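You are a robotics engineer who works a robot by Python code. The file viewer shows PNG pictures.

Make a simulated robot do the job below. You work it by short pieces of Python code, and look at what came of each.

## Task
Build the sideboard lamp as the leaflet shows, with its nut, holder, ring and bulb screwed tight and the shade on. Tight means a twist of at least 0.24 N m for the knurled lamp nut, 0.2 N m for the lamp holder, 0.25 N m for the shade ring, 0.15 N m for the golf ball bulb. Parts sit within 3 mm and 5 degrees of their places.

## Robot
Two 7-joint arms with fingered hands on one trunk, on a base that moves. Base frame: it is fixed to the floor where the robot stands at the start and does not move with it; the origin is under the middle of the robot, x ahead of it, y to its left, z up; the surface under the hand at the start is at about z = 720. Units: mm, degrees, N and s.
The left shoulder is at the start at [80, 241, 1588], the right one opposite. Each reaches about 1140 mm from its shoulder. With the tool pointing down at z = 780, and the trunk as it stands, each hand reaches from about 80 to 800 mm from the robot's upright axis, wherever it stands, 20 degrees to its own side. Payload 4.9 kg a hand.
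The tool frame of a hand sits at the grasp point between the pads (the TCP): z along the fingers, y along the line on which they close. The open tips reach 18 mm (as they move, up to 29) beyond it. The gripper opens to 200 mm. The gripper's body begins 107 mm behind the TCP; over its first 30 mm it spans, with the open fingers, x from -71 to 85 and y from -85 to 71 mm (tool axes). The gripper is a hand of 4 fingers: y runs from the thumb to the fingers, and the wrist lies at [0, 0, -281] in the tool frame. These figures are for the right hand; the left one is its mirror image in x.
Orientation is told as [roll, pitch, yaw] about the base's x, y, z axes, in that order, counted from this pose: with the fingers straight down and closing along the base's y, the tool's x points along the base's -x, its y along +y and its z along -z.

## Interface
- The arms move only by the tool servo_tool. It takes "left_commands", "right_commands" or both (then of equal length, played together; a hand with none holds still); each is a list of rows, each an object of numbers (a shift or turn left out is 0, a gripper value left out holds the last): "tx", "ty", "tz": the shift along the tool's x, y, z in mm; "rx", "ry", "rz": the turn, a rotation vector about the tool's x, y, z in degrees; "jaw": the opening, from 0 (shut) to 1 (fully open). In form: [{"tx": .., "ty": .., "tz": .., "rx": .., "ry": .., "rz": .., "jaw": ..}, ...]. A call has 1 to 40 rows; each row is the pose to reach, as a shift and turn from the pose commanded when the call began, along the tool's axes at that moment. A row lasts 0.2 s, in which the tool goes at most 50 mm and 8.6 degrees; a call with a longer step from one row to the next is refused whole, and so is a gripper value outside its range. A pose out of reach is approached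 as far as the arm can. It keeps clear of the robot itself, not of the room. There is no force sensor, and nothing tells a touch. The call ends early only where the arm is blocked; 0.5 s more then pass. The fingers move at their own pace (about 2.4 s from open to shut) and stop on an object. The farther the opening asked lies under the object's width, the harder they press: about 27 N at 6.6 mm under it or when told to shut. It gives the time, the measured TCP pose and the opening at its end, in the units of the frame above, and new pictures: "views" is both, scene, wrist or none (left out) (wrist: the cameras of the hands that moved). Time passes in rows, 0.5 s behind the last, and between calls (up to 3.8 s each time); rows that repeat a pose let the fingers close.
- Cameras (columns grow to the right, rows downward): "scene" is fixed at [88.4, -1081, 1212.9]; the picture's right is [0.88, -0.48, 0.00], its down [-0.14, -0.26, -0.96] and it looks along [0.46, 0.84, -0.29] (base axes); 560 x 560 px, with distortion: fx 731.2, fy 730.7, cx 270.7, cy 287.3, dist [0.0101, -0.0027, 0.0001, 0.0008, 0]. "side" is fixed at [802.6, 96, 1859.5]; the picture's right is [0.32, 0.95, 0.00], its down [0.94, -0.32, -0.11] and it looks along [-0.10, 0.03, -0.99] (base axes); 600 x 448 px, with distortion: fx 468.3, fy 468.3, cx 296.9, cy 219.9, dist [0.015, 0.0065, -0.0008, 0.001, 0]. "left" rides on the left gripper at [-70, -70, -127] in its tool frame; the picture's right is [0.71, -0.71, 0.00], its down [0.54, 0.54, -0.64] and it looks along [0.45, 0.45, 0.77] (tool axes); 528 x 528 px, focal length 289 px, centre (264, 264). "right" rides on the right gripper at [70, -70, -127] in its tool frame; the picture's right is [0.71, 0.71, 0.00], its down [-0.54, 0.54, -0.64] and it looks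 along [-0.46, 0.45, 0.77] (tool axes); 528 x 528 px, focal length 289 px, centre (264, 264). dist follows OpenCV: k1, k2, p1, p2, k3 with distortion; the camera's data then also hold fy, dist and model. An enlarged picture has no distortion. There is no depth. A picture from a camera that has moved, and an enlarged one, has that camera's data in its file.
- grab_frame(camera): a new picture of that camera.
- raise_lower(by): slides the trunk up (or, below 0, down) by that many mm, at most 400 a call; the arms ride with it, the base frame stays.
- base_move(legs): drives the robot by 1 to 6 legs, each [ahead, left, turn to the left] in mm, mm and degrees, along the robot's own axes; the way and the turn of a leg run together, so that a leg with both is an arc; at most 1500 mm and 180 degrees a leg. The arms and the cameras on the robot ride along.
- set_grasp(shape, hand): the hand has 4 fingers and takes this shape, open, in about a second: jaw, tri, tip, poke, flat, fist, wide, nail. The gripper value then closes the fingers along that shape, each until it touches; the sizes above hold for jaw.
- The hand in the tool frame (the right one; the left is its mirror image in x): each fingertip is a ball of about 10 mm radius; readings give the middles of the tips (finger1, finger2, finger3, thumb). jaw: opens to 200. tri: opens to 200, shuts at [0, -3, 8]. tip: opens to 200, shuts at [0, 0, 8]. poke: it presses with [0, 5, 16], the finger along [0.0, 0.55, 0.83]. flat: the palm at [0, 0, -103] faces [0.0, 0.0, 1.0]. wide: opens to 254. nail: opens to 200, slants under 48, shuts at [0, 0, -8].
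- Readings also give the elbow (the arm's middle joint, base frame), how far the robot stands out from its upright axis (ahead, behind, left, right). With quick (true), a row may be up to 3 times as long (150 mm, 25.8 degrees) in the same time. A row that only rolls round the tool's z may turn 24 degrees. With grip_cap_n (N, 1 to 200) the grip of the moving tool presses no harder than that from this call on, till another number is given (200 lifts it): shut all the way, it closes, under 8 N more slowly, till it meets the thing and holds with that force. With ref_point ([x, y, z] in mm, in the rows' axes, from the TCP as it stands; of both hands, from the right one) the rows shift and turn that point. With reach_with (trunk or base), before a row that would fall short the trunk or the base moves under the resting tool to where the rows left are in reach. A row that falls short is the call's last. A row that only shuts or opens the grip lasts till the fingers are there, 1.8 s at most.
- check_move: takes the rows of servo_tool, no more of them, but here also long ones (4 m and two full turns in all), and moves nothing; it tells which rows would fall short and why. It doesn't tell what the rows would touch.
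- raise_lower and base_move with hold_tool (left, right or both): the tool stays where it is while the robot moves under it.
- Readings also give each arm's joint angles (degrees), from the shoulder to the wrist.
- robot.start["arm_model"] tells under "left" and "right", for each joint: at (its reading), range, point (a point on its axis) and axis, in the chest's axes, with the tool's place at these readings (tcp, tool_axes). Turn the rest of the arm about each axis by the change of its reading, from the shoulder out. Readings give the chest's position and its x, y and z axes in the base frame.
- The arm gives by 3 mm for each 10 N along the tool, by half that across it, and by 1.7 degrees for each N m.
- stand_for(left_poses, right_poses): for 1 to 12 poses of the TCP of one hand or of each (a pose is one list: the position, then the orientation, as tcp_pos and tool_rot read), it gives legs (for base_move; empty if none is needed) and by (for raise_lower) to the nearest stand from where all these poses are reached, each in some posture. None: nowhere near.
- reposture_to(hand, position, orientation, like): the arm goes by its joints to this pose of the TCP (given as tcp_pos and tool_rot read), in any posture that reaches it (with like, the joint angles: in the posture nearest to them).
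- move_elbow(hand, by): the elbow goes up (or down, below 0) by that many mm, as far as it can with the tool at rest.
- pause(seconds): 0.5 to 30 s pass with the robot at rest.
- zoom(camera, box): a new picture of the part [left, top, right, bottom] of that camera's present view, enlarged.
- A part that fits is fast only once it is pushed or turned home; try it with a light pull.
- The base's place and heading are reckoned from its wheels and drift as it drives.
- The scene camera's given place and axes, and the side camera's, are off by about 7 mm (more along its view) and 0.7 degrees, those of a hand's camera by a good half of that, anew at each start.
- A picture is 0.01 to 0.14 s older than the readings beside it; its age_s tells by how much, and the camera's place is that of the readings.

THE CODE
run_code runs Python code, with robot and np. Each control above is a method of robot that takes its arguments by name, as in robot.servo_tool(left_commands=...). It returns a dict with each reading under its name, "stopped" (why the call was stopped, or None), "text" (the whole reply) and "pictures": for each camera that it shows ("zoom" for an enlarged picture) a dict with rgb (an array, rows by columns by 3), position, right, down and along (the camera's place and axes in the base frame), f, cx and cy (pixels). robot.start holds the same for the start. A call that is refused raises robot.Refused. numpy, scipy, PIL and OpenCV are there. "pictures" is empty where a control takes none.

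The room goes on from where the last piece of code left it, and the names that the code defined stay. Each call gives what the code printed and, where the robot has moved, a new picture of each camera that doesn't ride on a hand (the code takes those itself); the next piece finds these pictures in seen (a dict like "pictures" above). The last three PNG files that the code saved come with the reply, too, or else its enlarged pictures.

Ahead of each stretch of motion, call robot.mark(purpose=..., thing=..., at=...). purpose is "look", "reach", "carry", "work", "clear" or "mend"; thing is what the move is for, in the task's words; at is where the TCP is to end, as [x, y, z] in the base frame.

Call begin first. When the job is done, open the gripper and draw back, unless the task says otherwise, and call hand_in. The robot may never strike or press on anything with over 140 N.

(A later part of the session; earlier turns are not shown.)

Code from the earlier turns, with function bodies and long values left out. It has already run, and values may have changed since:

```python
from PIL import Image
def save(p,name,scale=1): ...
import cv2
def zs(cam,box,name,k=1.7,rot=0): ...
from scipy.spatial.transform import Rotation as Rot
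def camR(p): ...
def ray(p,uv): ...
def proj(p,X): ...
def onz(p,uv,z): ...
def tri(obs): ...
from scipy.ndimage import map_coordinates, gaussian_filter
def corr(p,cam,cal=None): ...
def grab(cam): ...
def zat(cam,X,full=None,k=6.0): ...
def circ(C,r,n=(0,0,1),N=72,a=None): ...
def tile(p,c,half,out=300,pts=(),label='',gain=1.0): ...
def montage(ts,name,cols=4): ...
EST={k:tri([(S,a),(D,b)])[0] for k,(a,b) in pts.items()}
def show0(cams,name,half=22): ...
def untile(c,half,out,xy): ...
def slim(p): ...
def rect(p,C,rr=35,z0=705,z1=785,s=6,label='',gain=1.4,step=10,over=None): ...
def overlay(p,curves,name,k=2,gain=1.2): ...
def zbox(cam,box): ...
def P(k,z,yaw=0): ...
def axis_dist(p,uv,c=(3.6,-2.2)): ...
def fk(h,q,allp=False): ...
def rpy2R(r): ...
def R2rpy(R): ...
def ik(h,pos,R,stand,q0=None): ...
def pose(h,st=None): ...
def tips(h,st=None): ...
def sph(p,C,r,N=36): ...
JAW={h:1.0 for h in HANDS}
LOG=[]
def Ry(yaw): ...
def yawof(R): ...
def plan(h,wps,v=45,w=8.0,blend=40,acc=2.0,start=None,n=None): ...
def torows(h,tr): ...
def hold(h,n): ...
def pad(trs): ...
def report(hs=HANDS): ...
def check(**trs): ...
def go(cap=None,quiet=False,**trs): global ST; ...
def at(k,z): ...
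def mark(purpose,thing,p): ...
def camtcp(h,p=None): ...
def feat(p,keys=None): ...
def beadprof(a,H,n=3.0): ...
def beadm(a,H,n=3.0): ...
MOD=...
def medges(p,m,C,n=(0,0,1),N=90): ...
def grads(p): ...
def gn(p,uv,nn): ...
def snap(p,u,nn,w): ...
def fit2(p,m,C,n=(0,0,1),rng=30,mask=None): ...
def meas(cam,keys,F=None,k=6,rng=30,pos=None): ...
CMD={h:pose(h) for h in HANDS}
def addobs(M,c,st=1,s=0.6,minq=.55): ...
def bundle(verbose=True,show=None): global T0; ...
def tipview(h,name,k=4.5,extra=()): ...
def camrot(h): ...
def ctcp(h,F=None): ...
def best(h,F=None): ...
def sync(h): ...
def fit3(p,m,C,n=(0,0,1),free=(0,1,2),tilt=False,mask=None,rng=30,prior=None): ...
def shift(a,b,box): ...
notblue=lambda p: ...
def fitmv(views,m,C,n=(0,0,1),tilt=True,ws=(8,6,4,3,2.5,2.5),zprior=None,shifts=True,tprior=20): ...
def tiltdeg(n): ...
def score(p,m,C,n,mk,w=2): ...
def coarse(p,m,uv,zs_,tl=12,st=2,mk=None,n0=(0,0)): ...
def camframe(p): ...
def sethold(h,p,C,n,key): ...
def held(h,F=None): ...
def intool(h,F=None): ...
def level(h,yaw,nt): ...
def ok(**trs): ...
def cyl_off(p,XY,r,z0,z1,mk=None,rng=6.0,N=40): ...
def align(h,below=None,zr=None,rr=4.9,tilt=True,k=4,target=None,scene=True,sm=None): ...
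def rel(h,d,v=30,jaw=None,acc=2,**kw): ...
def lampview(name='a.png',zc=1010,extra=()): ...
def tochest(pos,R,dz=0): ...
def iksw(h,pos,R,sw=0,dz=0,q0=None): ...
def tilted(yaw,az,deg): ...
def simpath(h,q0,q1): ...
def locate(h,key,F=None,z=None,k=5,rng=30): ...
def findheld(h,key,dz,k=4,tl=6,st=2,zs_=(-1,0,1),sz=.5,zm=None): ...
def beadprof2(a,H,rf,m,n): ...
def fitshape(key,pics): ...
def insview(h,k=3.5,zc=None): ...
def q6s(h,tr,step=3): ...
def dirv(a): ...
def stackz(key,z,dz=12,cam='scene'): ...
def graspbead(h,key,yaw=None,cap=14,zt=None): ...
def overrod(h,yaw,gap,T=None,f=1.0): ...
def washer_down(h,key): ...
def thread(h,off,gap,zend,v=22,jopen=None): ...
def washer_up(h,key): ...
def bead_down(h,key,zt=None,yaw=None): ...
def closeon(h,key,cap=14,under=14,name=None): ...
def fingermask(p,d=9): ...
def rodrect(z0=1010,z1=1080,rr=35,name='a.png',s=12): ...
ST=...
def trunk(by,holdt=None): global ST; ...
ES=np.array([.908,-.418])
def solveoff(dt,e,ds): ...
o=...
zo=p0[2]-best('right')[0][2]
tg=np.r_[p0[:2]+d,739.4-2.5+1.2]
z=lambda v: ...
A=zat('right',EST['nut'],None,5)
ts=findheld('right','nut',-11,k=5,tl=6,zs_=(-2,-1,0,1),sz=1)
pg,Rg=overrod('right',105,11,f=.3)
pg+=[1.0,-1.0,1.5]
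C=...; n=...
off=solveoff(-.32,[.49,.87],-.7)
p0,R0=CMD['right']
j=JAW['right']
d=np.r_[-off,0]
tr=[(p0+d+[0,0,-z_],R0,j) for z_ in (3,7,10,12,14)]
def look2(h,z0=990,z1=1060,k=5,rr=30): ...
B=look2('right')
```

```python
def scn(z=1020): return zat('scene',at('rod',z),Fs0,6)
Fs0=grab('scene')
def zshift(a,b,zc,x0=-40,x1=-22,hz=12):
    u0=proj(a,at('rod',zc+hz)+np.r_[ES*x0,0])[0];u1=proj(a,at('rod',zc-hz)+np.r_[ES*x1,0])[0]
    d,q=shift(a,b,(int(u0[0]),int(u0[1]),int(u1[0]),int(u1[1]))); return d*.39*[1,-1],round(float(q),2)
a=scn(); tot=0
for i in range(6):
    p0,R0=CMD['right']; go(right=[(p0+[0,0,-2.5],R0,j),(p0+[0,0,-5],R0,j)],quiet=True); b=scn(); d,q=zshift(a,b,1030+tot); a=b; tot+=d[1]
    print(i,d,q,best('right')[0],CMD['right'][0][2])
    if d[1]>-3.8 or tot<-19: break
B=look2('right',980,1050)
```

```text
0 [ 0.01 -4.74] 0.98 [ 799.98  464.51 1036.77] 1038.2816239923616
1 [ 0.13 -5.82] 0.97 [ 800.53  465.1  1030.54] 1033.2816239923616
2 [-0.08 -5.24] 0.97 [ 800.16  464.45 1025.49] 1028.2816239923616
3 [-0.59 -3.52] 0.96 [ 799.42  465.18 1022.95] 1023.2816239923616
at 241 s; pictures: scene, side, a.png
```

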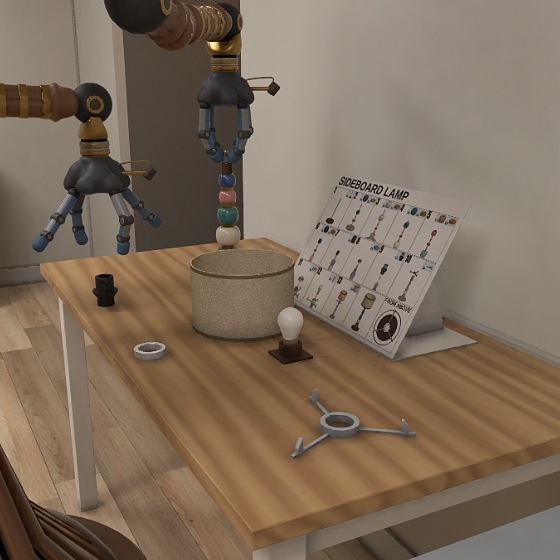

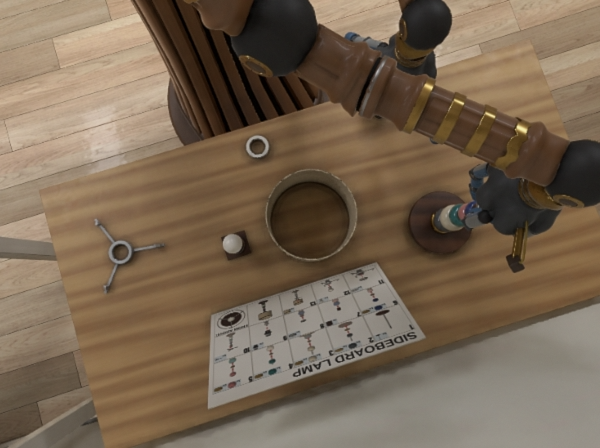

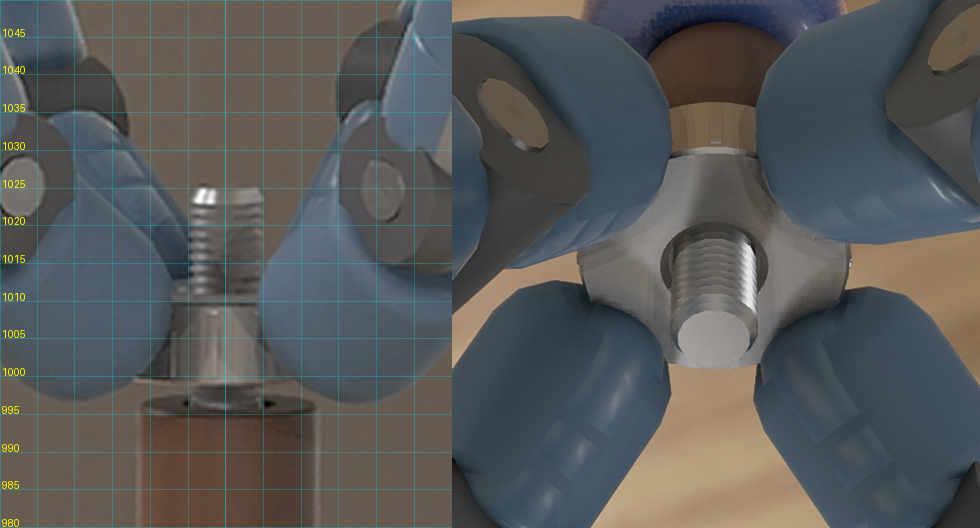

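```python
def spin(h,deg,feed=0,step=20,jaw=None,ease=True):
    """roll about the tool's z; deg>0 is clockwise seen from above"""
    p0,R0=CMD[h]; j=JAW[h] if jaw is None else jaw; n=max(1,int(np.ceil(abs(deg)/step+(1 if ease and abs(deg)>step else 0))))
    w=np.ones(n)
    if ease and n>2: w[0]=w[-1]=.5
    f=np.cumsum(w)/w.sum()
    return [(p0+R0[:,2]*feed*x,R0@Rot.from_euler('z',deg*x,degrees=True).as_matrix(),j) for x in f]
def torows(h,tr):
    p0,R0=CMD[h]; rows=[]; prev=np.zeros(3)
    for p,R,j in tr:
        t=R0.T@(p-p0); r=np.degrees(Rot.from_matrix(R0.T@R).as_rotvec()); a=np.linalg.norm(r)
        if a>1e-6:
            alt=r*(1-360/a)
            if np.linalg.norm(alt-prev)<np.linalg.norm(r-prev): r=alt
        prev=r; t[np.abs(t)<1e-9]=0; r=np.where(np.abs(r)<1e-7,0,r)
        rows.append(dict(tx=float(t[0]),ty=float(t[1]),tz=float(t[2]),rx=float(r[0]),ry=float(r[1]),rz=float(r[2]),jaw=float(np.clip(j,0,1))))
    return rows
FOOT0=zat('side',EST['foot'],None,4.5)
tr=spin('right',90,.4); print(torows('right',tr)[-1])
mark('work','knurled lamp nut',tr[-1][0]); r=go(right=tr); print(ST['right_fingertips'])
B=look2('right',980,1050)
```

```text
{'tx': 0.0, 'ty': 0.0, 'tz': 0.40000000000004676, 'rx': 0.0, 'ry': 0.0, 'rz': 89.99999999999997, 'jaw': 0.09}
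t 242.3 rows 6 chest [163.4, 145.4, 1643.1]
right [ 798.4  464.3 1022.6] [0.3, -0.2, 15.0] err [-2.87  0.17 -0.28] [-0.06 -0.18 -0.  ] w 28.9 q [-41.6, 39.7, 20.7, 55.2, -12.9, -92.5, -64.9]
[[21.9, -1.3, 6.8], [-0.4, 21.7, 6.9], [-21.5, 0.5, 7.2], [-0.4, -21.1, 7.3]]
at 242 s; pictures: scene, side, a.png
```

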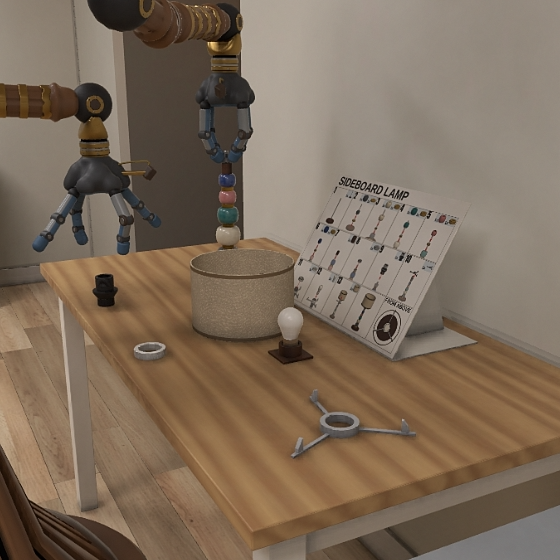

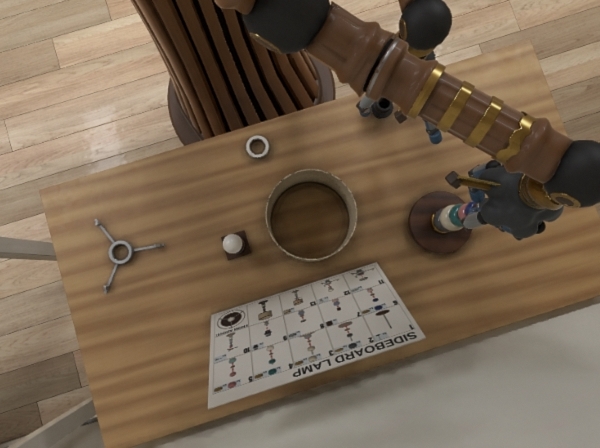

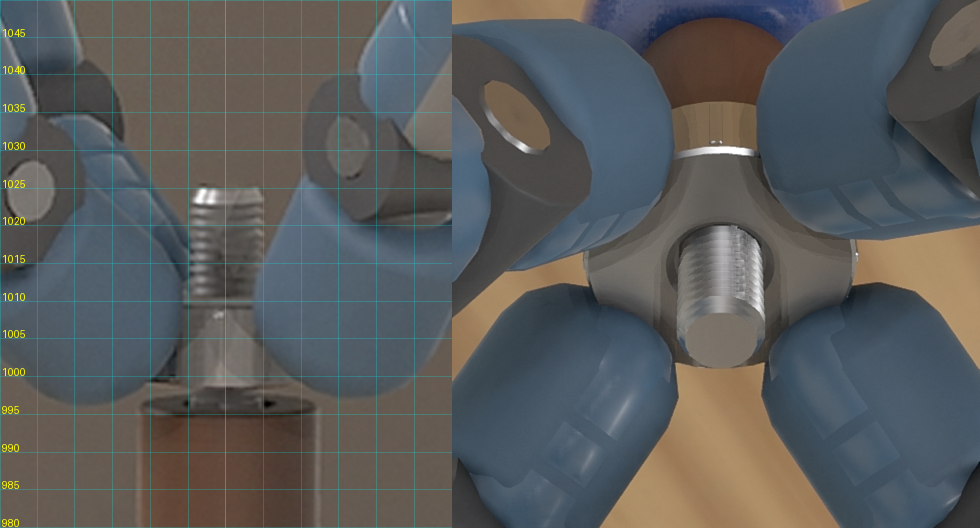

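```python
tr=spin('right',228,.95,step=23)
if ok(right=tr):
    r=go(right=tr); print(ST['right_fingertips'])
    p0,R0=CMD['right']; go(right=[(p0+[0,0,1.2],R0,.22)],quiet=True)
    tr=spin('right',-318,0,step=23.5); r=go(right=tr)
    rodrect(985,1030,25,'a.png',16)
```

```text
t 244.9 rows 11 chest [163.0, 145.5, 1643.1]
right [ 799.6  466.  1020.9] [-0.4, -0.2, 147.0] err [-1.67  1.87 -1.03] [ 0.05 -0.11 -0.  ] w 29.1 q [-57.2, 49.5, 62.1, 55.1, -42.0, -85.0, 149.0]
[[20.8, -0.9, 6.4], [-1.4, 22.4, 7.1], [-21.7, 0.1, 7.0], [-0.4, -22.4, 7.1]]
t 249.3 rows 15 chest [163.9, 144.1, 1642.2]
right [ 800.9  464.  1020.5] [-0.3, -0.2, 105.3] err [-0.37 -0.13 -2.63] [-0.13 -0.3   0.3 ] w 44.4 q [-33.0, 38.6, 2.9, 55.1, -1.9, -93.2, -149.3]
at 249 s; pictures: scene, side, a.png
```

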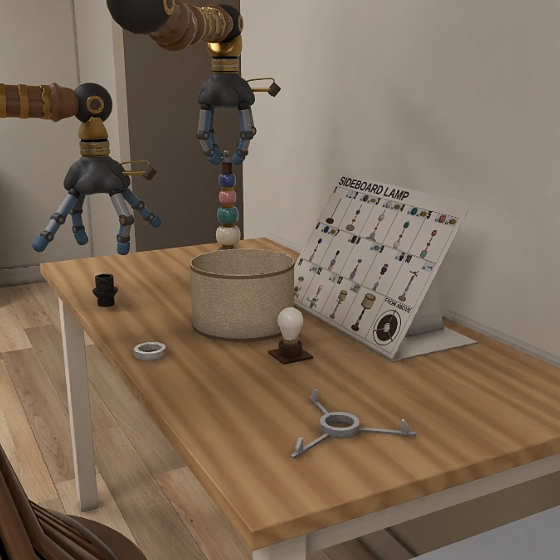

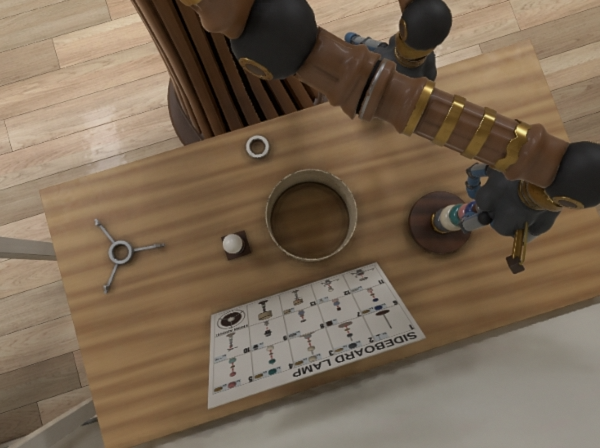

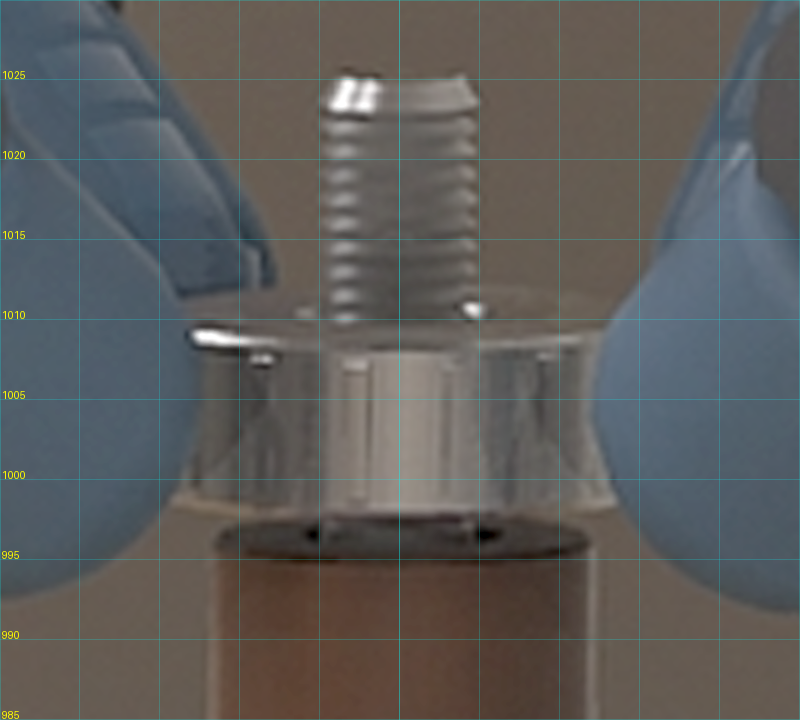

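```python
MOD['nut']=dict(prof=[(15.5,0),(16,-.5),(16,-10.2),(15.5,-10.7)],circ=[(15.5,0)],H=10.7,R=16)
TIP=dict(prof=[(3.9,0),(4.9,-1.1),(4.9,-12)],circ=[(3.9,0)],H=12,R=5,open=True)
def axisoff(h,m,ztop,k=4.5,show='b.png'):
    """offset of the lamp's axis from the tool's axis (world xy), from the hand camera"""
    F=grab(h); pc,Rc=ctcp(h,F); zb=best(h,F)[0][2]; C=at('rod',ztop+pc[2]-zb); B=zat(h,C,F,k)
    uv,u,q,d=fit2(B,m,C,rng=35,mask=fingermask(B)); X=onz(B,uv,C[2]); ax=pc+Rc[:,2]*(X[2]-pc[2])/Rc[2,2]
    if show: overlay(B,[],None,1); im=tile(B,(264,264),264,528,[(u,'red')],'',1.3); im.save(show)
    print('axis off',(X-ax)[:2],'q %.2f'%q,'tcp z %.1f'%zb); return (X-ax)[:2]
o1=axisoff('right',MOD['nut'],1010.4); o2=axisoff('right',TIP,1024.8,6,'c.png')
```

```text
axis off [-2.41  2.29] q 0.83 tcp z 1020.9
axis off [-2.81  2.59] q 0.85 tcp z 1020.9
at 249 s; pictures: b.png, c.png
```

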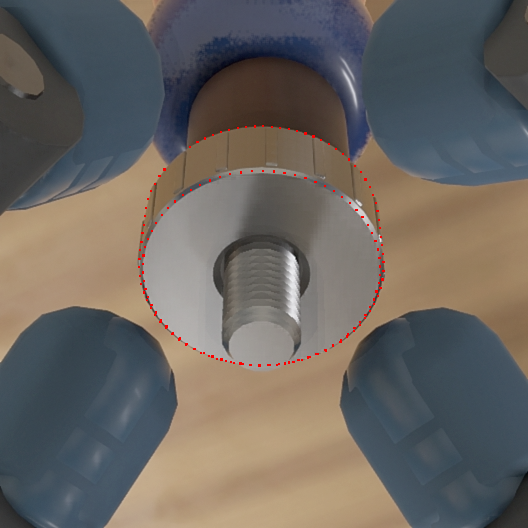

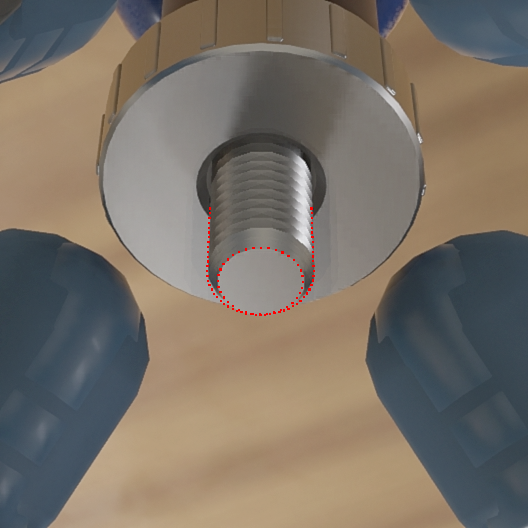

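```python
def stroke(h,d,jc,jo,deg,cap,back=True,pitch=1.5,thing='knurled lamp nut'):
    p0,R0=CMD[h]; p1=p0+np.array(d,float); mark('work',thing,p1)
    go(cap=cap,quiet=True,**{h:([(p1,R0,JAW[h])] if np.linalg.norm(d)>.3 else [])+[(p1,R0,jc)]*2})
    r=go(**{h:spin(h,deg,pitch*deg/360,step=23.5)}); print(ST[h+'_fingertips'])
    if back and not r['stopped']:
        p0,R0=CMD[h]; go(quiet=True,**{h:[(p0,R0,jo)]}); go(**{h:spin(h,-deg,0,step=23.5)})
stroke('right',[-2.0,1.4,-1.2],.09,.22,318,12)
rodrect(985,1030,25,'a.png',16); o1=axisoff('right',MOD['nut'],1009.1)
pf=zat('side',EST['foot'],None,4.5); montage([overlay(FOOT0,[],None,1,1.6),overlay(pf,[],None,1,1.6)],'c.png')
```

```text
t 254.2 rows 15 chest [164.0, 144.5, 1642.0]
right [ 797.4  465.  1017.4] [-0.1, -0.1, 146.6] err [-1.87 -0.54 -3.21] [-0.26 -0.03 -0.4 ] w 27.1 q [-57.3, 49.7, 62.4, 54.6, -42.5, -84.8, 149.6]
[[22.5, -0.7, 6.2], [-0.3, 21.4, 6.8], [-22.1, 0.4, 7.2], [-0.5, -21.6, 7.2]]
t 259.1 rows 15 chest [164.2, 143.7, 1642.0]
right [ 798.7  466.  1017.4] [-0.2, -0.1, 105.1] err [-0.57  0.46 -3.21] [-0.25 -0.23  0.1 ] w 43.7 q [-33.8, 38.7, 4.1, 54.6, -2.6, -92.7, -149.2]
axis off [0.01 0.76] q 0.71 tcp z 1017.9
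at 259 s; pictures: scene, side, a.png, b.png, c.png
```

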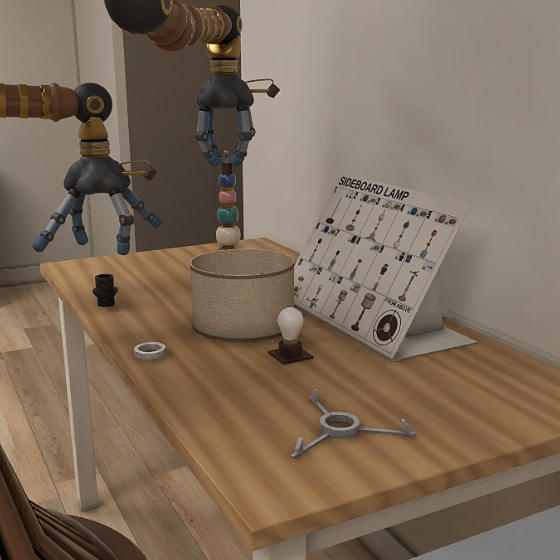

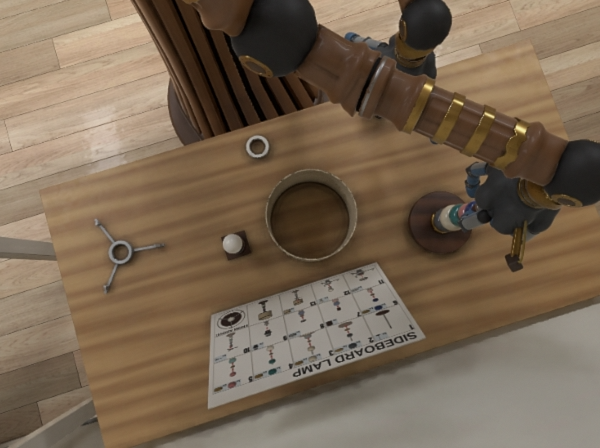

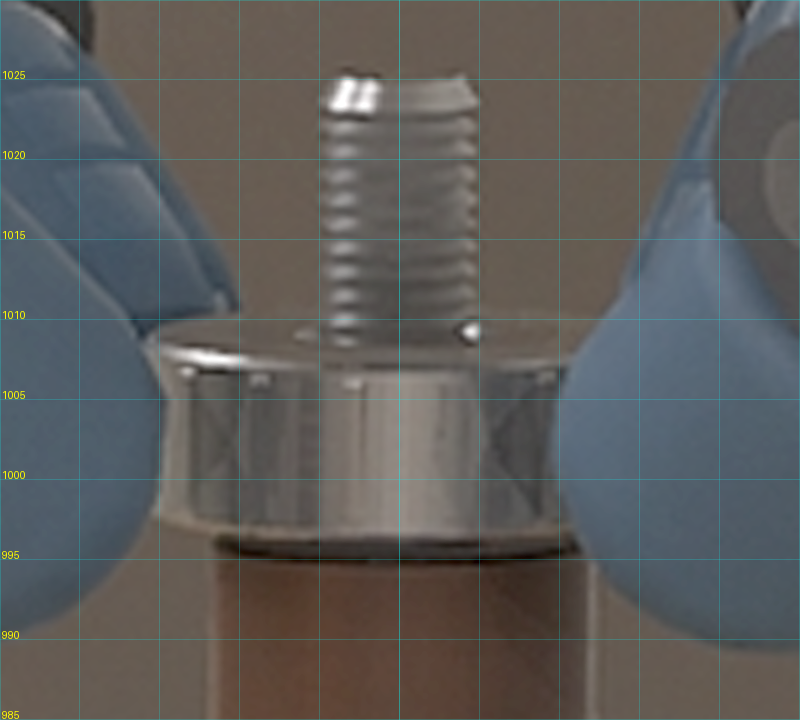

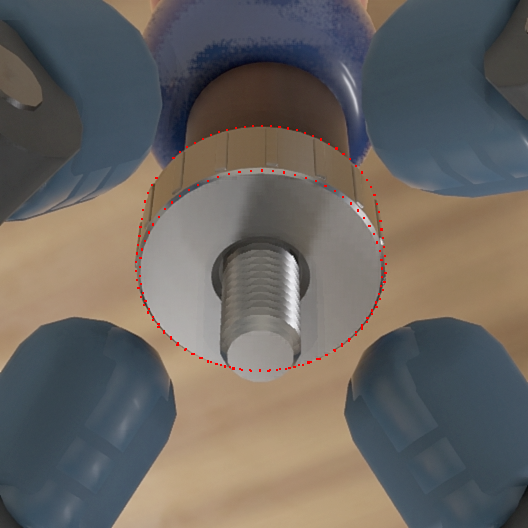

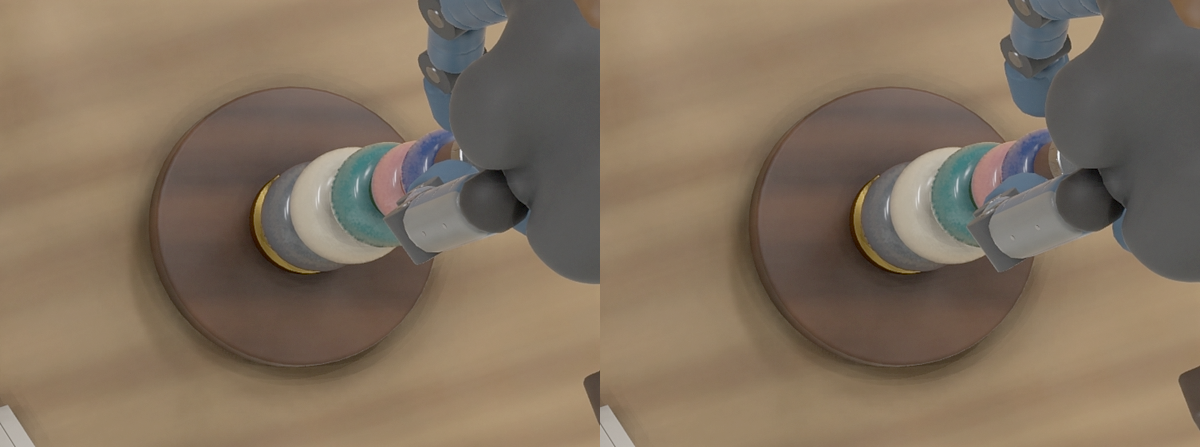

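```python
stroke('right',[0,.3,0],.09,.22,318,12)
rodrect(985,1030,25,'a.png',16); o1=axisoff('right',MOD['nut'],1007.8,show=None)
def footpic(): return zat('side',EST['foot'],Fd0,4.5)
Fd0=grab('side')
def footturn(a,b):
    def pol(p):
        c=onz(p,fit2(p,MOD['foot'],EST['foot'],rng=10)[0],EST['foot'][2]); an=np.radians(np.arange(0,360,.25)); rr=np.arange(36,70,.5)
        X=c+np.stack([np.outer(rr,np.cos(an)),np.outer(rr,np.sin(an)),np.zeros((len(rr),len(an)))],-1); uv=proj(p,X.reshape(-1,3)).reshape(len(rr),-1,2).astype(np.float32)
        g=cv2.remap(cv2.GaussianBlur(p['rgb'].astype(np.float32),(0,0),1.2),uv[...,0],uv[...,1],cv2.INTER_LINEAR); g=np.log(g[...,0]+3)
        return c,g-gaussian_filter(g,(0,40),mode='wrap')
    ca,A=pol(a);cb,Bq=pol(b); s=slice(4*190,4*350); ks=np.arange(-360,361)
    sc=[np.corrcoef(np.roll(A,k,1)[:,s].ravel(),Bq[:,s].ravel())[0,1] for k in ks]
    print('foot turned %.2f deg (q %.2f), moved'%(ks[np.argmax(sc)]/4,max(sc)),(cb-ca)[:2])
footturn(FOOT0,footpic())
```

```text
t 264.7 rows 15 chest [165.4, 144.7, 1641.0]
right [ 798.7  466.1 1015.2] [0.0, -0.3, 147.1] err [-0.57  0.25 -4.08] [-0.24  0.19  0.1 ] w 28.6 q [-57.4, 50.0, 63.2, 54.5, -43.1, -84.6, 148.8]
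[[21.9, -0.1, 6.8], [-0.1, 22.0, 6.8], [-22.1, 0.3, 6.7], [0.4, -20.9, 7.2]]
t 270.3 rows 15 chest [164.0, 144.2, 1643.9]
right [ 797.7  466.8 1015.9] [0.2, -0.1, 105.1] err [-1.57  0.95 -3.38] [-0.35  0.16  0.1 ] w 44.6 q [-33.9, 38.9, 4.5, 53.9, -2.7, -92.5, -149.4]
axis off [0.51 0.78] q 0.82 tcp z 1016.8
foot turned 0.00 deg (q 0.99), moved [0.05 0.01]
at 270 s; pictures: scene, side, a.png
```

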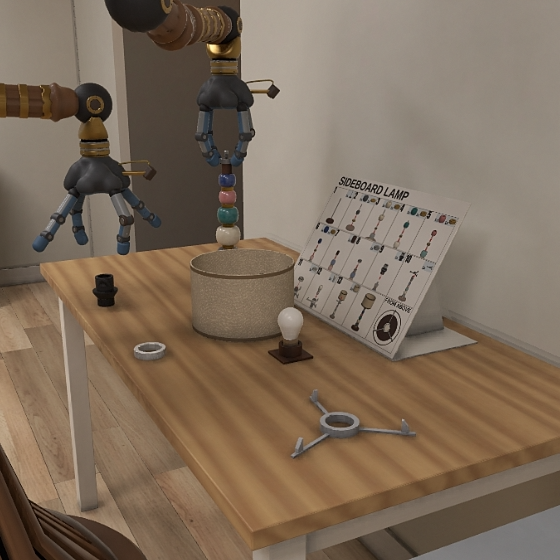

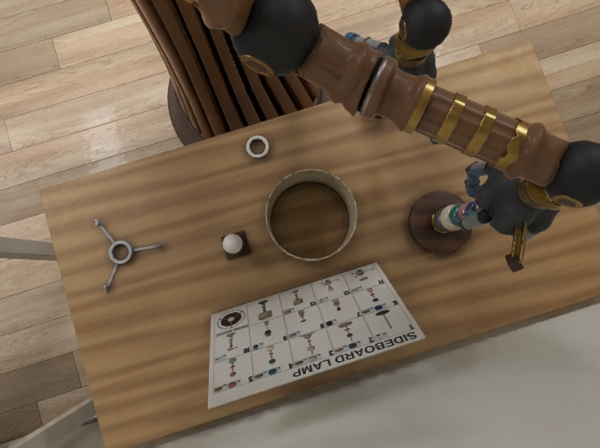

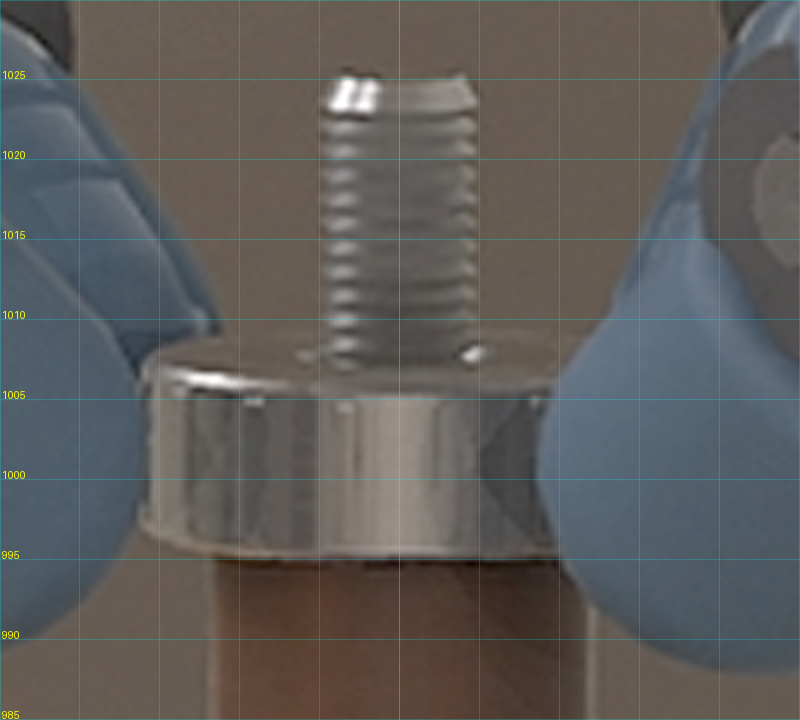

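```python
def yawerr(h):
    f=lambda R:np.degrees(Rot.from_matrix(R@CMD[h][1].T).as_rotvec())[2]
    return round(float(f(pose(h)[1])),2),round(float(f(ctcp(h)[1])),2)
def lat(h):
    t=np.array(ST[h+'_fingertips']); r=np.hypot(t[:,0],t[:,1]); a=np.degrees(np.arctan2(t[:,1],t[:,0])); return round(float(np.mean((a+45)%90-45)),2),round(float(r.mean()),1)
def handpic(h,box=(211,215,317,321)): return zbox(h,box)
p0,R0=CMD['right']; p1=p0+[.3,.4,0]; mark('work','knurled lamp nut',p1)
go(right=[(p1,R0,JAW['right']),(p1,R0,.06),(p1,R0,.06)],cap=20,quiet=True); print(yawerr('right'),lat('right'))
PICS=[handpic('right')]
go(right=spin('right',100,.4,step=18),quiet=True); print(100,yawerr('right'),lat('right')); PICS.append(handpic('right')); footturn(FOOT0,footpic())
go(right=spin('right',30,.12,step=7),quiet=True); print(130,yawerr('right'),lat('right')); PICS.append(handpic('right')); footturn(FOOT0,footpic())
montage([overlay(p,[],None,.9,1.3) for p in PICS],'a.png',3)
```

```text
(-0.3, -0.18) (-0.33, 22.1)
100 (-0.0, -0.02) (-1.51, 21.6)
foot turned 0.00 deg (q 0.99), moved [ 0.01 -0.06]
130 (0.5, 0.46) (-0.33, 21.5)
foot turned 0.00 deg (q 0.99), moved [-0.03  0.02]
at 275 s; pictures: scene, side, a.png
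```

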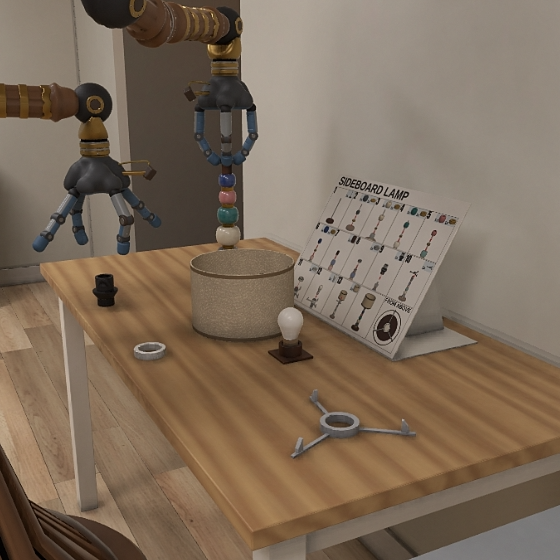

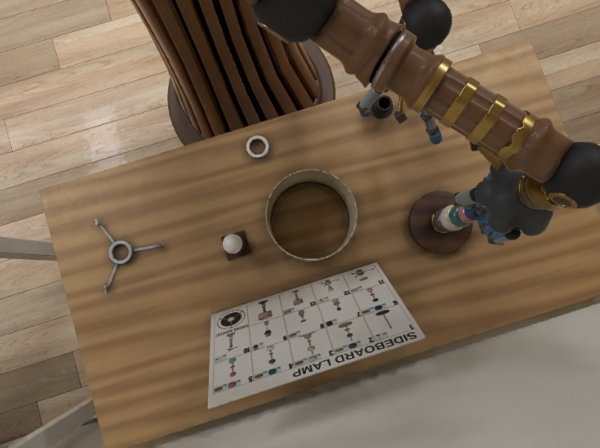

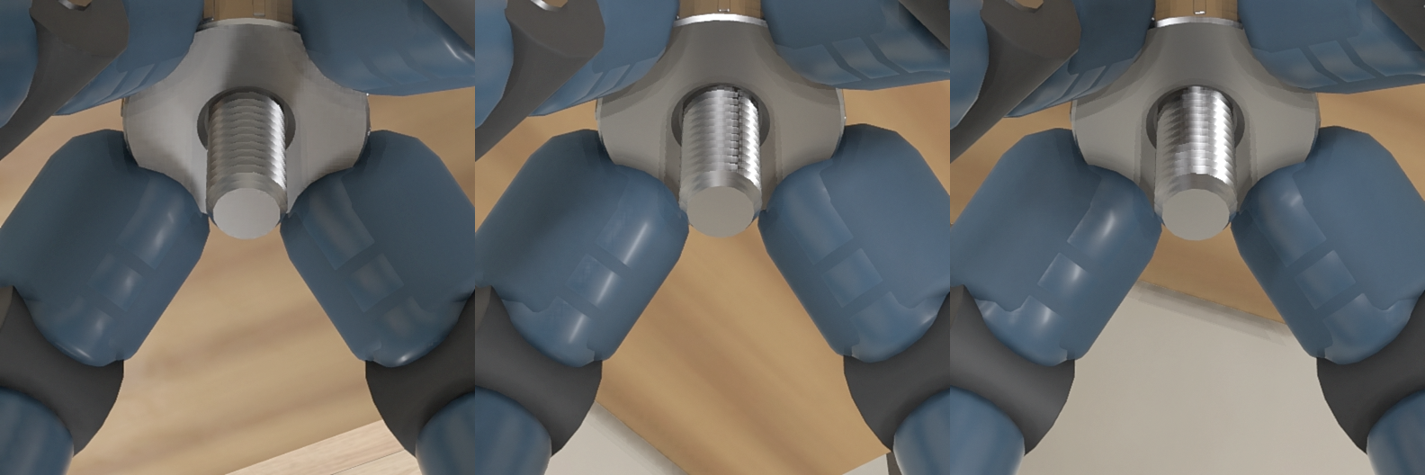

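```python
kb=(220,165,308,253)
K=[handpic('right',kb)]
go(right=spin('right',7,0,step=3.5,ease=False),quiet=True); print(137,yawerr('right'),lat('right'),ST['right_joint angles']); K.append(handpic('right',kb)); footturn(FOOT0,footpic())
montage([overlay(p,[],None,1.3,1.3) for p in K],'a.png',3)
```

```text
137 (0.4, 0.44) (-0.33, 21.5) [-45.8, 41.2, 30.2, 54.1, -19.2, -90.8, -21.3]
foot turned 0.25 deg (q 0.99), moved [-0.05  0.03]
at 276 s; pictures: scene, side, a.png
```

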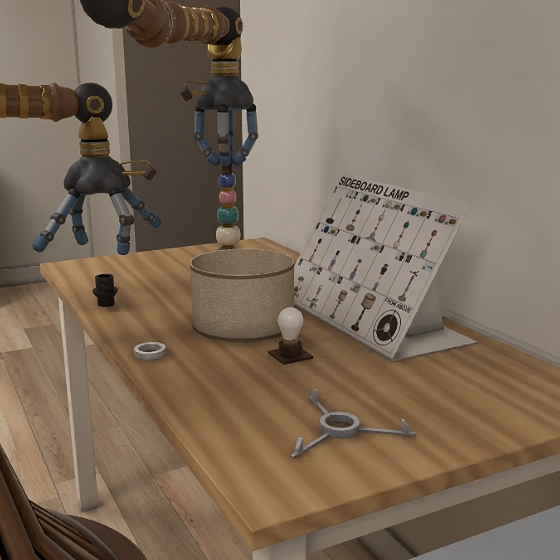

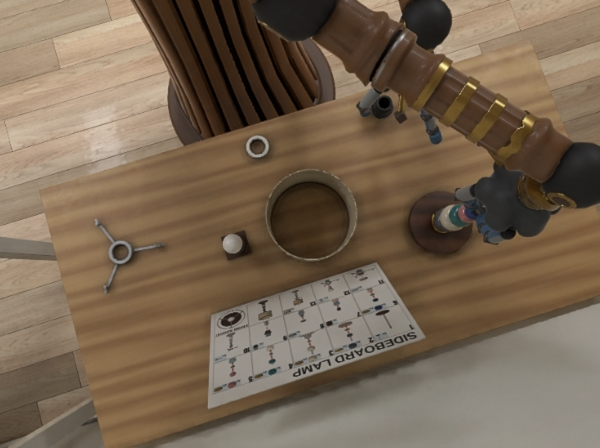

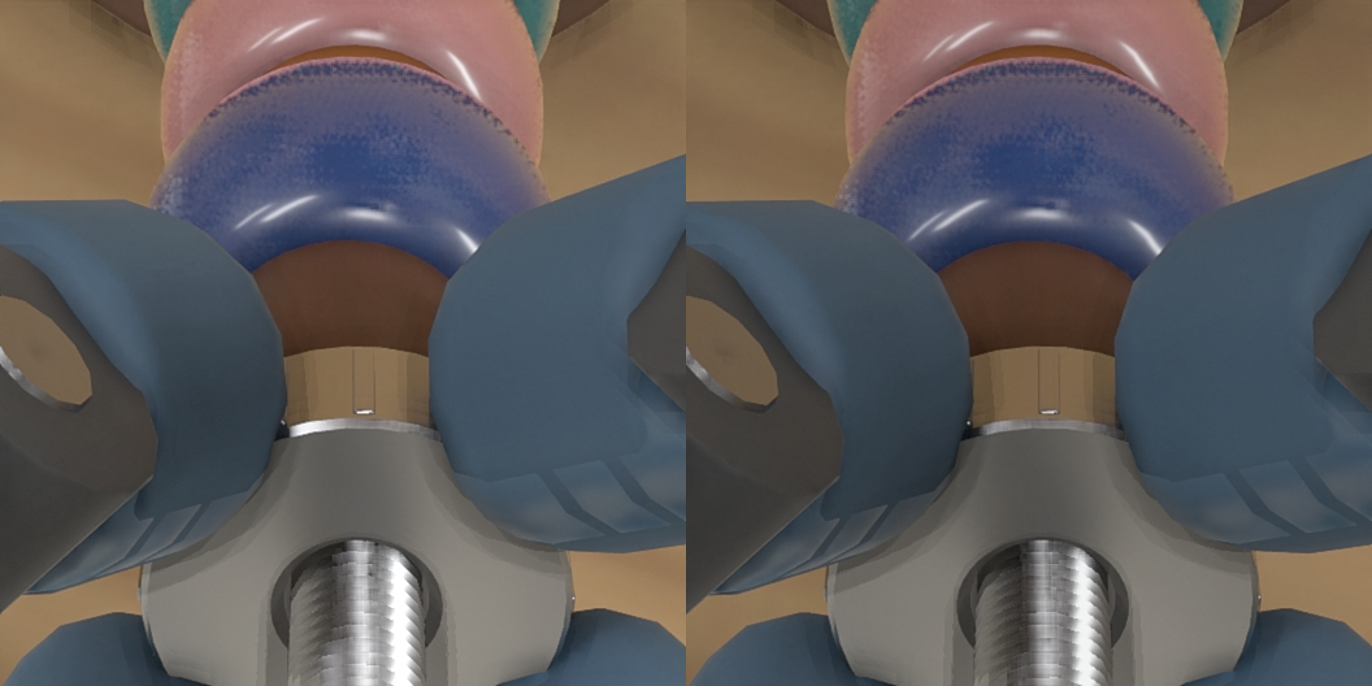

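```python
def knurl(a,b,box=(225,268,325,322)):
    d,q=shift(a,b,box); return round(float(d[0]),1),round(float(q),2)
def footturn(a,b,pr=True):
    def pol(p):
        c=onz(p,fit2(p,MOD['foot'],EST['foot'],rng=10)[0],EST['foot'][2]); an=np.radians(np.arange(0,360,.25)); rr=np.arange(36,70,.5)
        X=c+np.stack([np.outer(rr,np.cos(an)),np.outer(rr,np.sin(an)),np.zeros((len(rr),len(an)))],-1); uv=proj(p,X.reshape(-1,3)).reshape(len(rr),-1,2).astype(np.float32)
        g=cv2.remap(cv2.GaussianBlur(p['rgb'].astype(np.float32),(0,0),1.2),uv[...,0],uv[...,1],cv2.INTER_LINEAR); g=np.log(g[...,0]+3)
        return c,g-gaussian_filter(g,(0,40),mode='wrap')
    ca,A=pol(a);cb,Bq=pol(b); s=slice(4*190,4*350); ks=np.arange(-360,361)
    sc=[np.corrcoef(np.roll(A,k,1)[:,s].ravel(),Bq[:,s].ravel())[0,1] for k in ks]
    if pr: print('   foot turned %.2f deg (q %.2f), moved'%(ks[np.argmax(sc)]/4,max(sc)),(cb-ca)[:2])
    return ks[np.argmax(sc)]/4
tot=137; K=[K[-1]]
for i in range(3):
    go(right=spin('right',15,0.03,step=5,ease=False),quiet=True); tot+=15; K.append(handpic('right',kb)); kn=knurl(K[-2],K[-1],(250,275,310,322))
    print(tot,yawerr('right'),lat('right'),kn); ft=footturn(FOOT0,footpic())
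    if abs(ft)>1 or abs(kn[0])>6 or kn[1]<.6 or np.mean(yawerr('right'))>1.0: break
montage([tile(p,(270,300),110,350,[],'',1.3) for p in K],'a.png',4)
```

```text
152 (0.3, 0.3) (-1.49, 21.2) (-3.1, 0.86)
   foot turned 0.00 deg (q 0.98), moved [0.02 0.05]
167 (0.4, 0.36) (-1.49, 21.2) (-2.2, 0.74)
   foot turned 0.00 deg (q 0.98), moved [0.07 0.05]
182 (0.3, 0.33) (-1.79, 21.0) (-3.9, 0.73)
   foot turned 0.00 deg (q 0.98), moved [-0.09 -0.06]
at 279 s; pictures: scene, side, a.png
```

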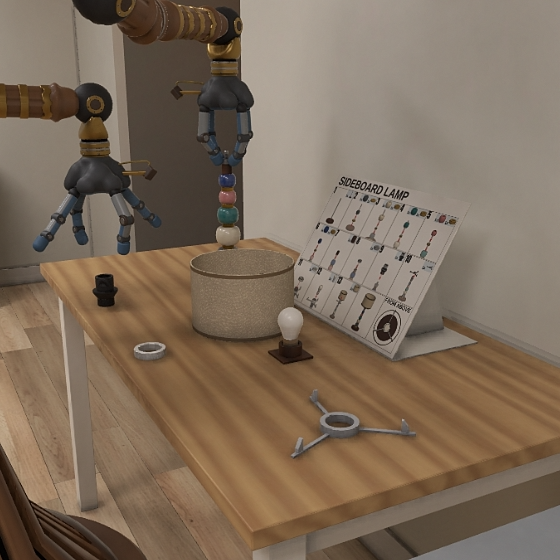

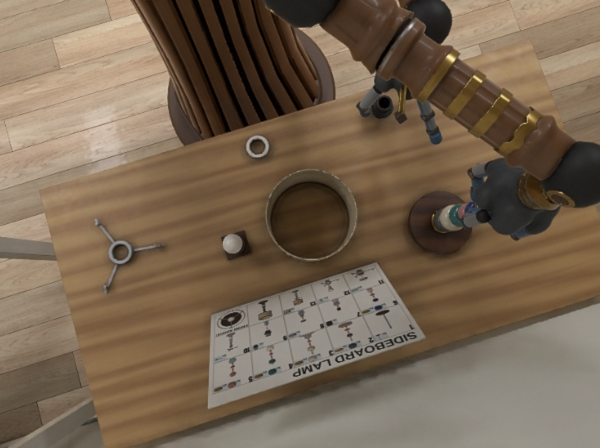

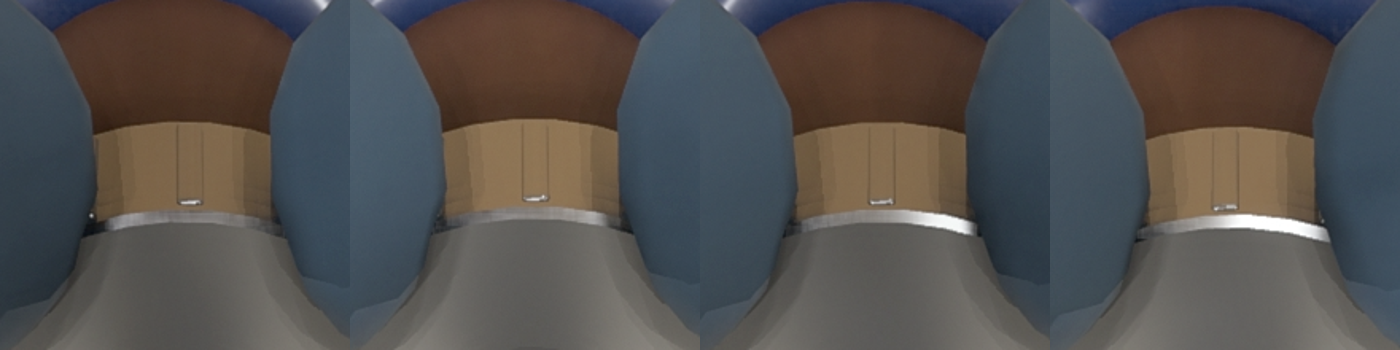

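```python
rodrect(960,1030,30,'a.png',12); print(best('right')[0],CMD['right'][0],ST['right_fingertips'])
for c,s in LOG[-14:]: print(s['time_s'],s['right_tool_rot'],round(yawof(c['right'][1]),2),s['right_joint angles'][6],s['right_tcp_pos'])
```

```text
[ 799.5   466.19 1015.02] [ 799.57  466.26 1018.67] [[21.0, -1.3, 7.3], [1.0, 20.2, 6.8], [-20.7, 0.0, 6.8], [-0.3, -22.1, 6.1]]
254.2 [-0.1, -0.1, 146.6] 147.0 149.6 [797.4, 465.0, 1017.4]
255.4 [0.1, -0.1, 147.0] 147.0 149.3 [797.2, 466.0, 1018.3]
259.1 [-0.2, -0.1, 105.1] 105.0 -149.2 [798.7, 466.0, 1017.4]
261.1 [-0.1, 0.0, 105.1] 105.0 -149.1 [798.5, 465.5, 1017.1]
264.7 [0.0, -0.3, 147.1] 147.0 148.8 [798.7, 466.1, 1015.2]
266.7 [0.1, -0.2, 147.3] 147.0 148.6 [797.2, 466.3, 1016.4]
270.3 [0.2, -0.1, 105.1] 105.0 -149.4 [797.7, 466.8, 1015.9]
272.1 [0.1, -0.1, 104.7] 105.0 -149.2 [799.2, 466.2, 1016.5]
274.1 [0.0, -0.1, 5.0] 5.0 -55.2 [799.7, 466.5, 1016.1]
275.5 [0.1, 0.2, -24.5] -25.0 -27.9 [799.5, 466.0, 1014.8]
276.1 [0.2, 0.1, -31.6] -32.0 -21.3 [799.6, 465.9, 1014.9]
277.0 [0.2, 0.3, -46.7] -47.0 -7.1 [799.7, 465.7, 1014.9]
278.1 [-0.2, 0.3, -61.6] -62.0 7.2 [799.6, 465.7, 1014.7]
279.1 [0.0, 0.0, -76.7] -77.0 21.0 [799.1, 465.6, 1014.7]
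at 279 s; pictures: a.png
```

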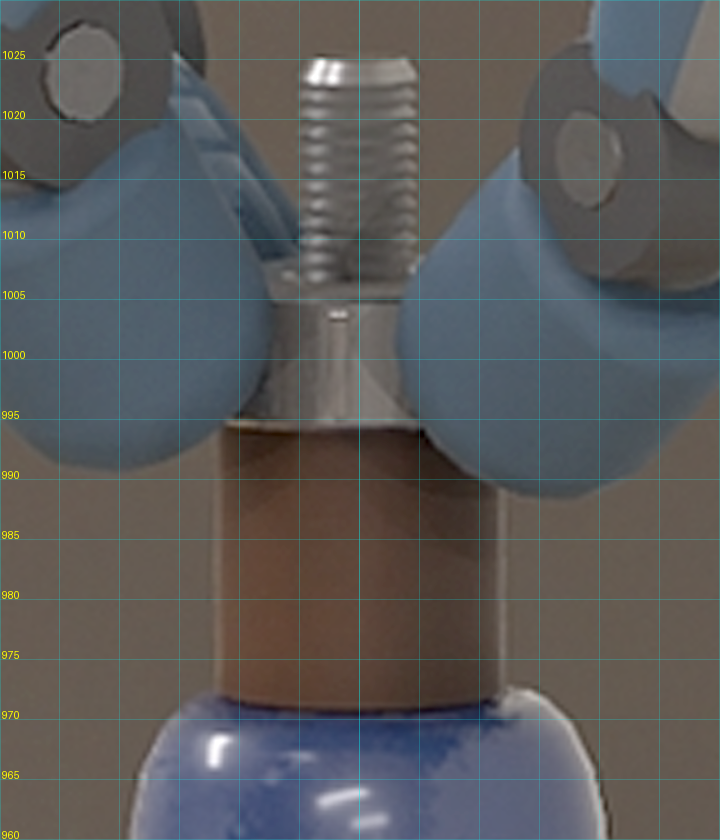

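```python
K=[K[-1]]
for i in range(4):
    go(right=spin('right',15,0.03,step=5,ease=False),quiet=True); tot+=15; K.append(handpic('right',kb)); kn=knurl(K[-2],K[-1],(240,275,300,326))
    print(tot,yawerr('right'),lat('right'),kn); ft=footturn(FOOT0,footpic())
    if abs(ft)>1 or abs(kn[0])>9 or kn[1]<.55 or np.mean(yawerr('right'))>1.0: break
montage([tile(p,(270,300),110,280,[],'',1.3) for p in K],'a.png',5)
```

```text
197 (0.5, 0.5) (-0.82, 21.4) (1.7, 0.8)
   foot turned -0.75 deg (q 0.97), moved [-0.28 -0.08]
212 (0.3, 0.37) (-0.9, 21.1) (-4.7, 0.89)
   foot turned -3.50 deg (q 0.96), moved [-0.46  0.26]
at 281 s; pictures: scene, side, a.png
```

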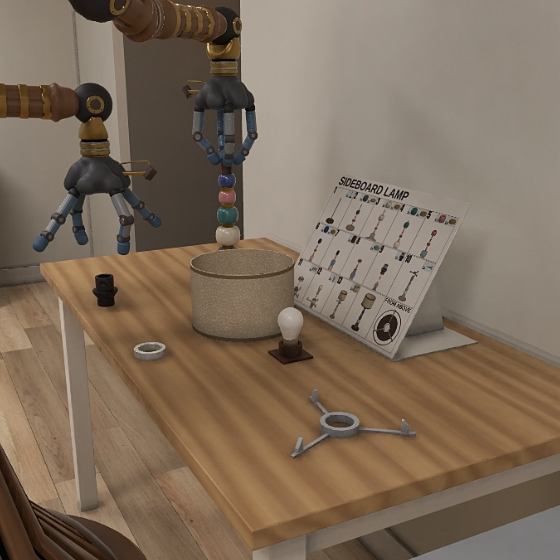

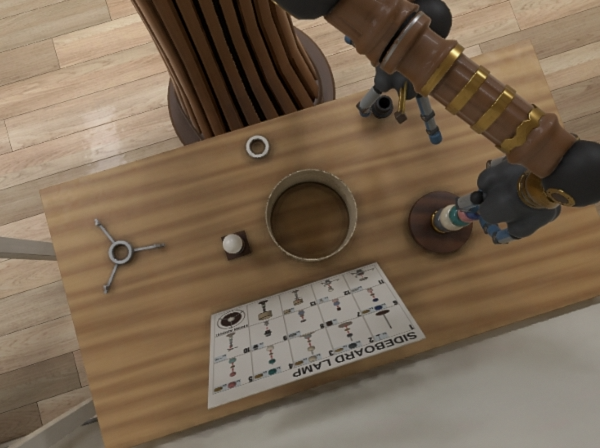

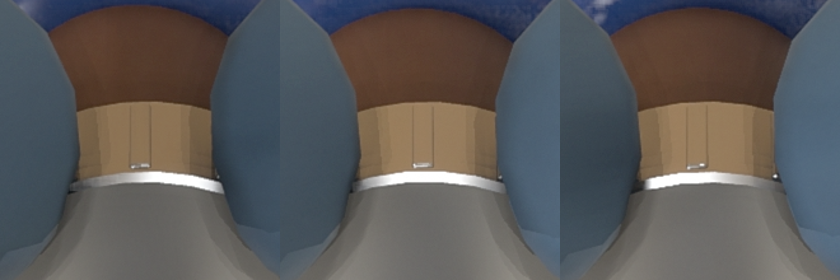

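```python
AZ=142.; RL=tilted(AZ-180+45,AZ-180,42); PF=at('rod',0)+dirv(AZ)*62
print(iksw('left',PF+[0,0,763],RL,0),iksw('left',PF+[0,0,763],RL,50))
mark('reach','lamp foot',PF+[0,0,768])
ST=robot.set_grasp(shape='jaw',hand='left'); JAW['left']=1.0
tl=plan('left',[dict(p=PF+dirv(AZ)*95+[0,0,850],R=tilted(AZ-180+48,AZ-180,30),jaw=.25),dict(p=PF+dirv(AZ)*22+[0,0,795],R=RL,jaw=0.0,v=25,blend=15),dict(p=PF+[0,0,777],v=14)],v=30,blend=40)
if ok(left=tl):
    r=go(left=tl,cap=25); print(ST['left_elbow'],ST['right_elbow'],ST['left_fingertips'],best('left')[0])
    overlay(grab('left'),[(circ(EST['foot'],75),'red')],'a.png',1.3)
```

```text
(array([ 12.,  14.,  -0.,  46.,  50., -52.,  40.]), 0.0, array([ 305.,  462., 1219.])) (array([ 51.,  27., -84.,  46.,  89., -34.,  50.]), 0.0, array([ 292.,  566., 1246.]))
t 286.9 rows 17 chest [166.3, 145.6, 1643.3]
left [751.2 505.8 778.2] [-32.8, -28.2, 15.7] err [0.54 2.02 1.2 ] [-0.28 -0.04  0.17] w 0.0 q [-18.9, 15.4, 48.3, 50.9, 35.7, -60.1, 34.7]
[318.3, 417.2, 1217.8] [457.8, 222.1, 1343.6] [[-9.8, 0.0, 9.7], [0.0, 10.4, 11.9], [10.6, 0.1, 9.5], [0.2, -12.4, 8.2]] [750.96 505.44 778.24]
at 287 s; pictures: scene, side, a.png
```

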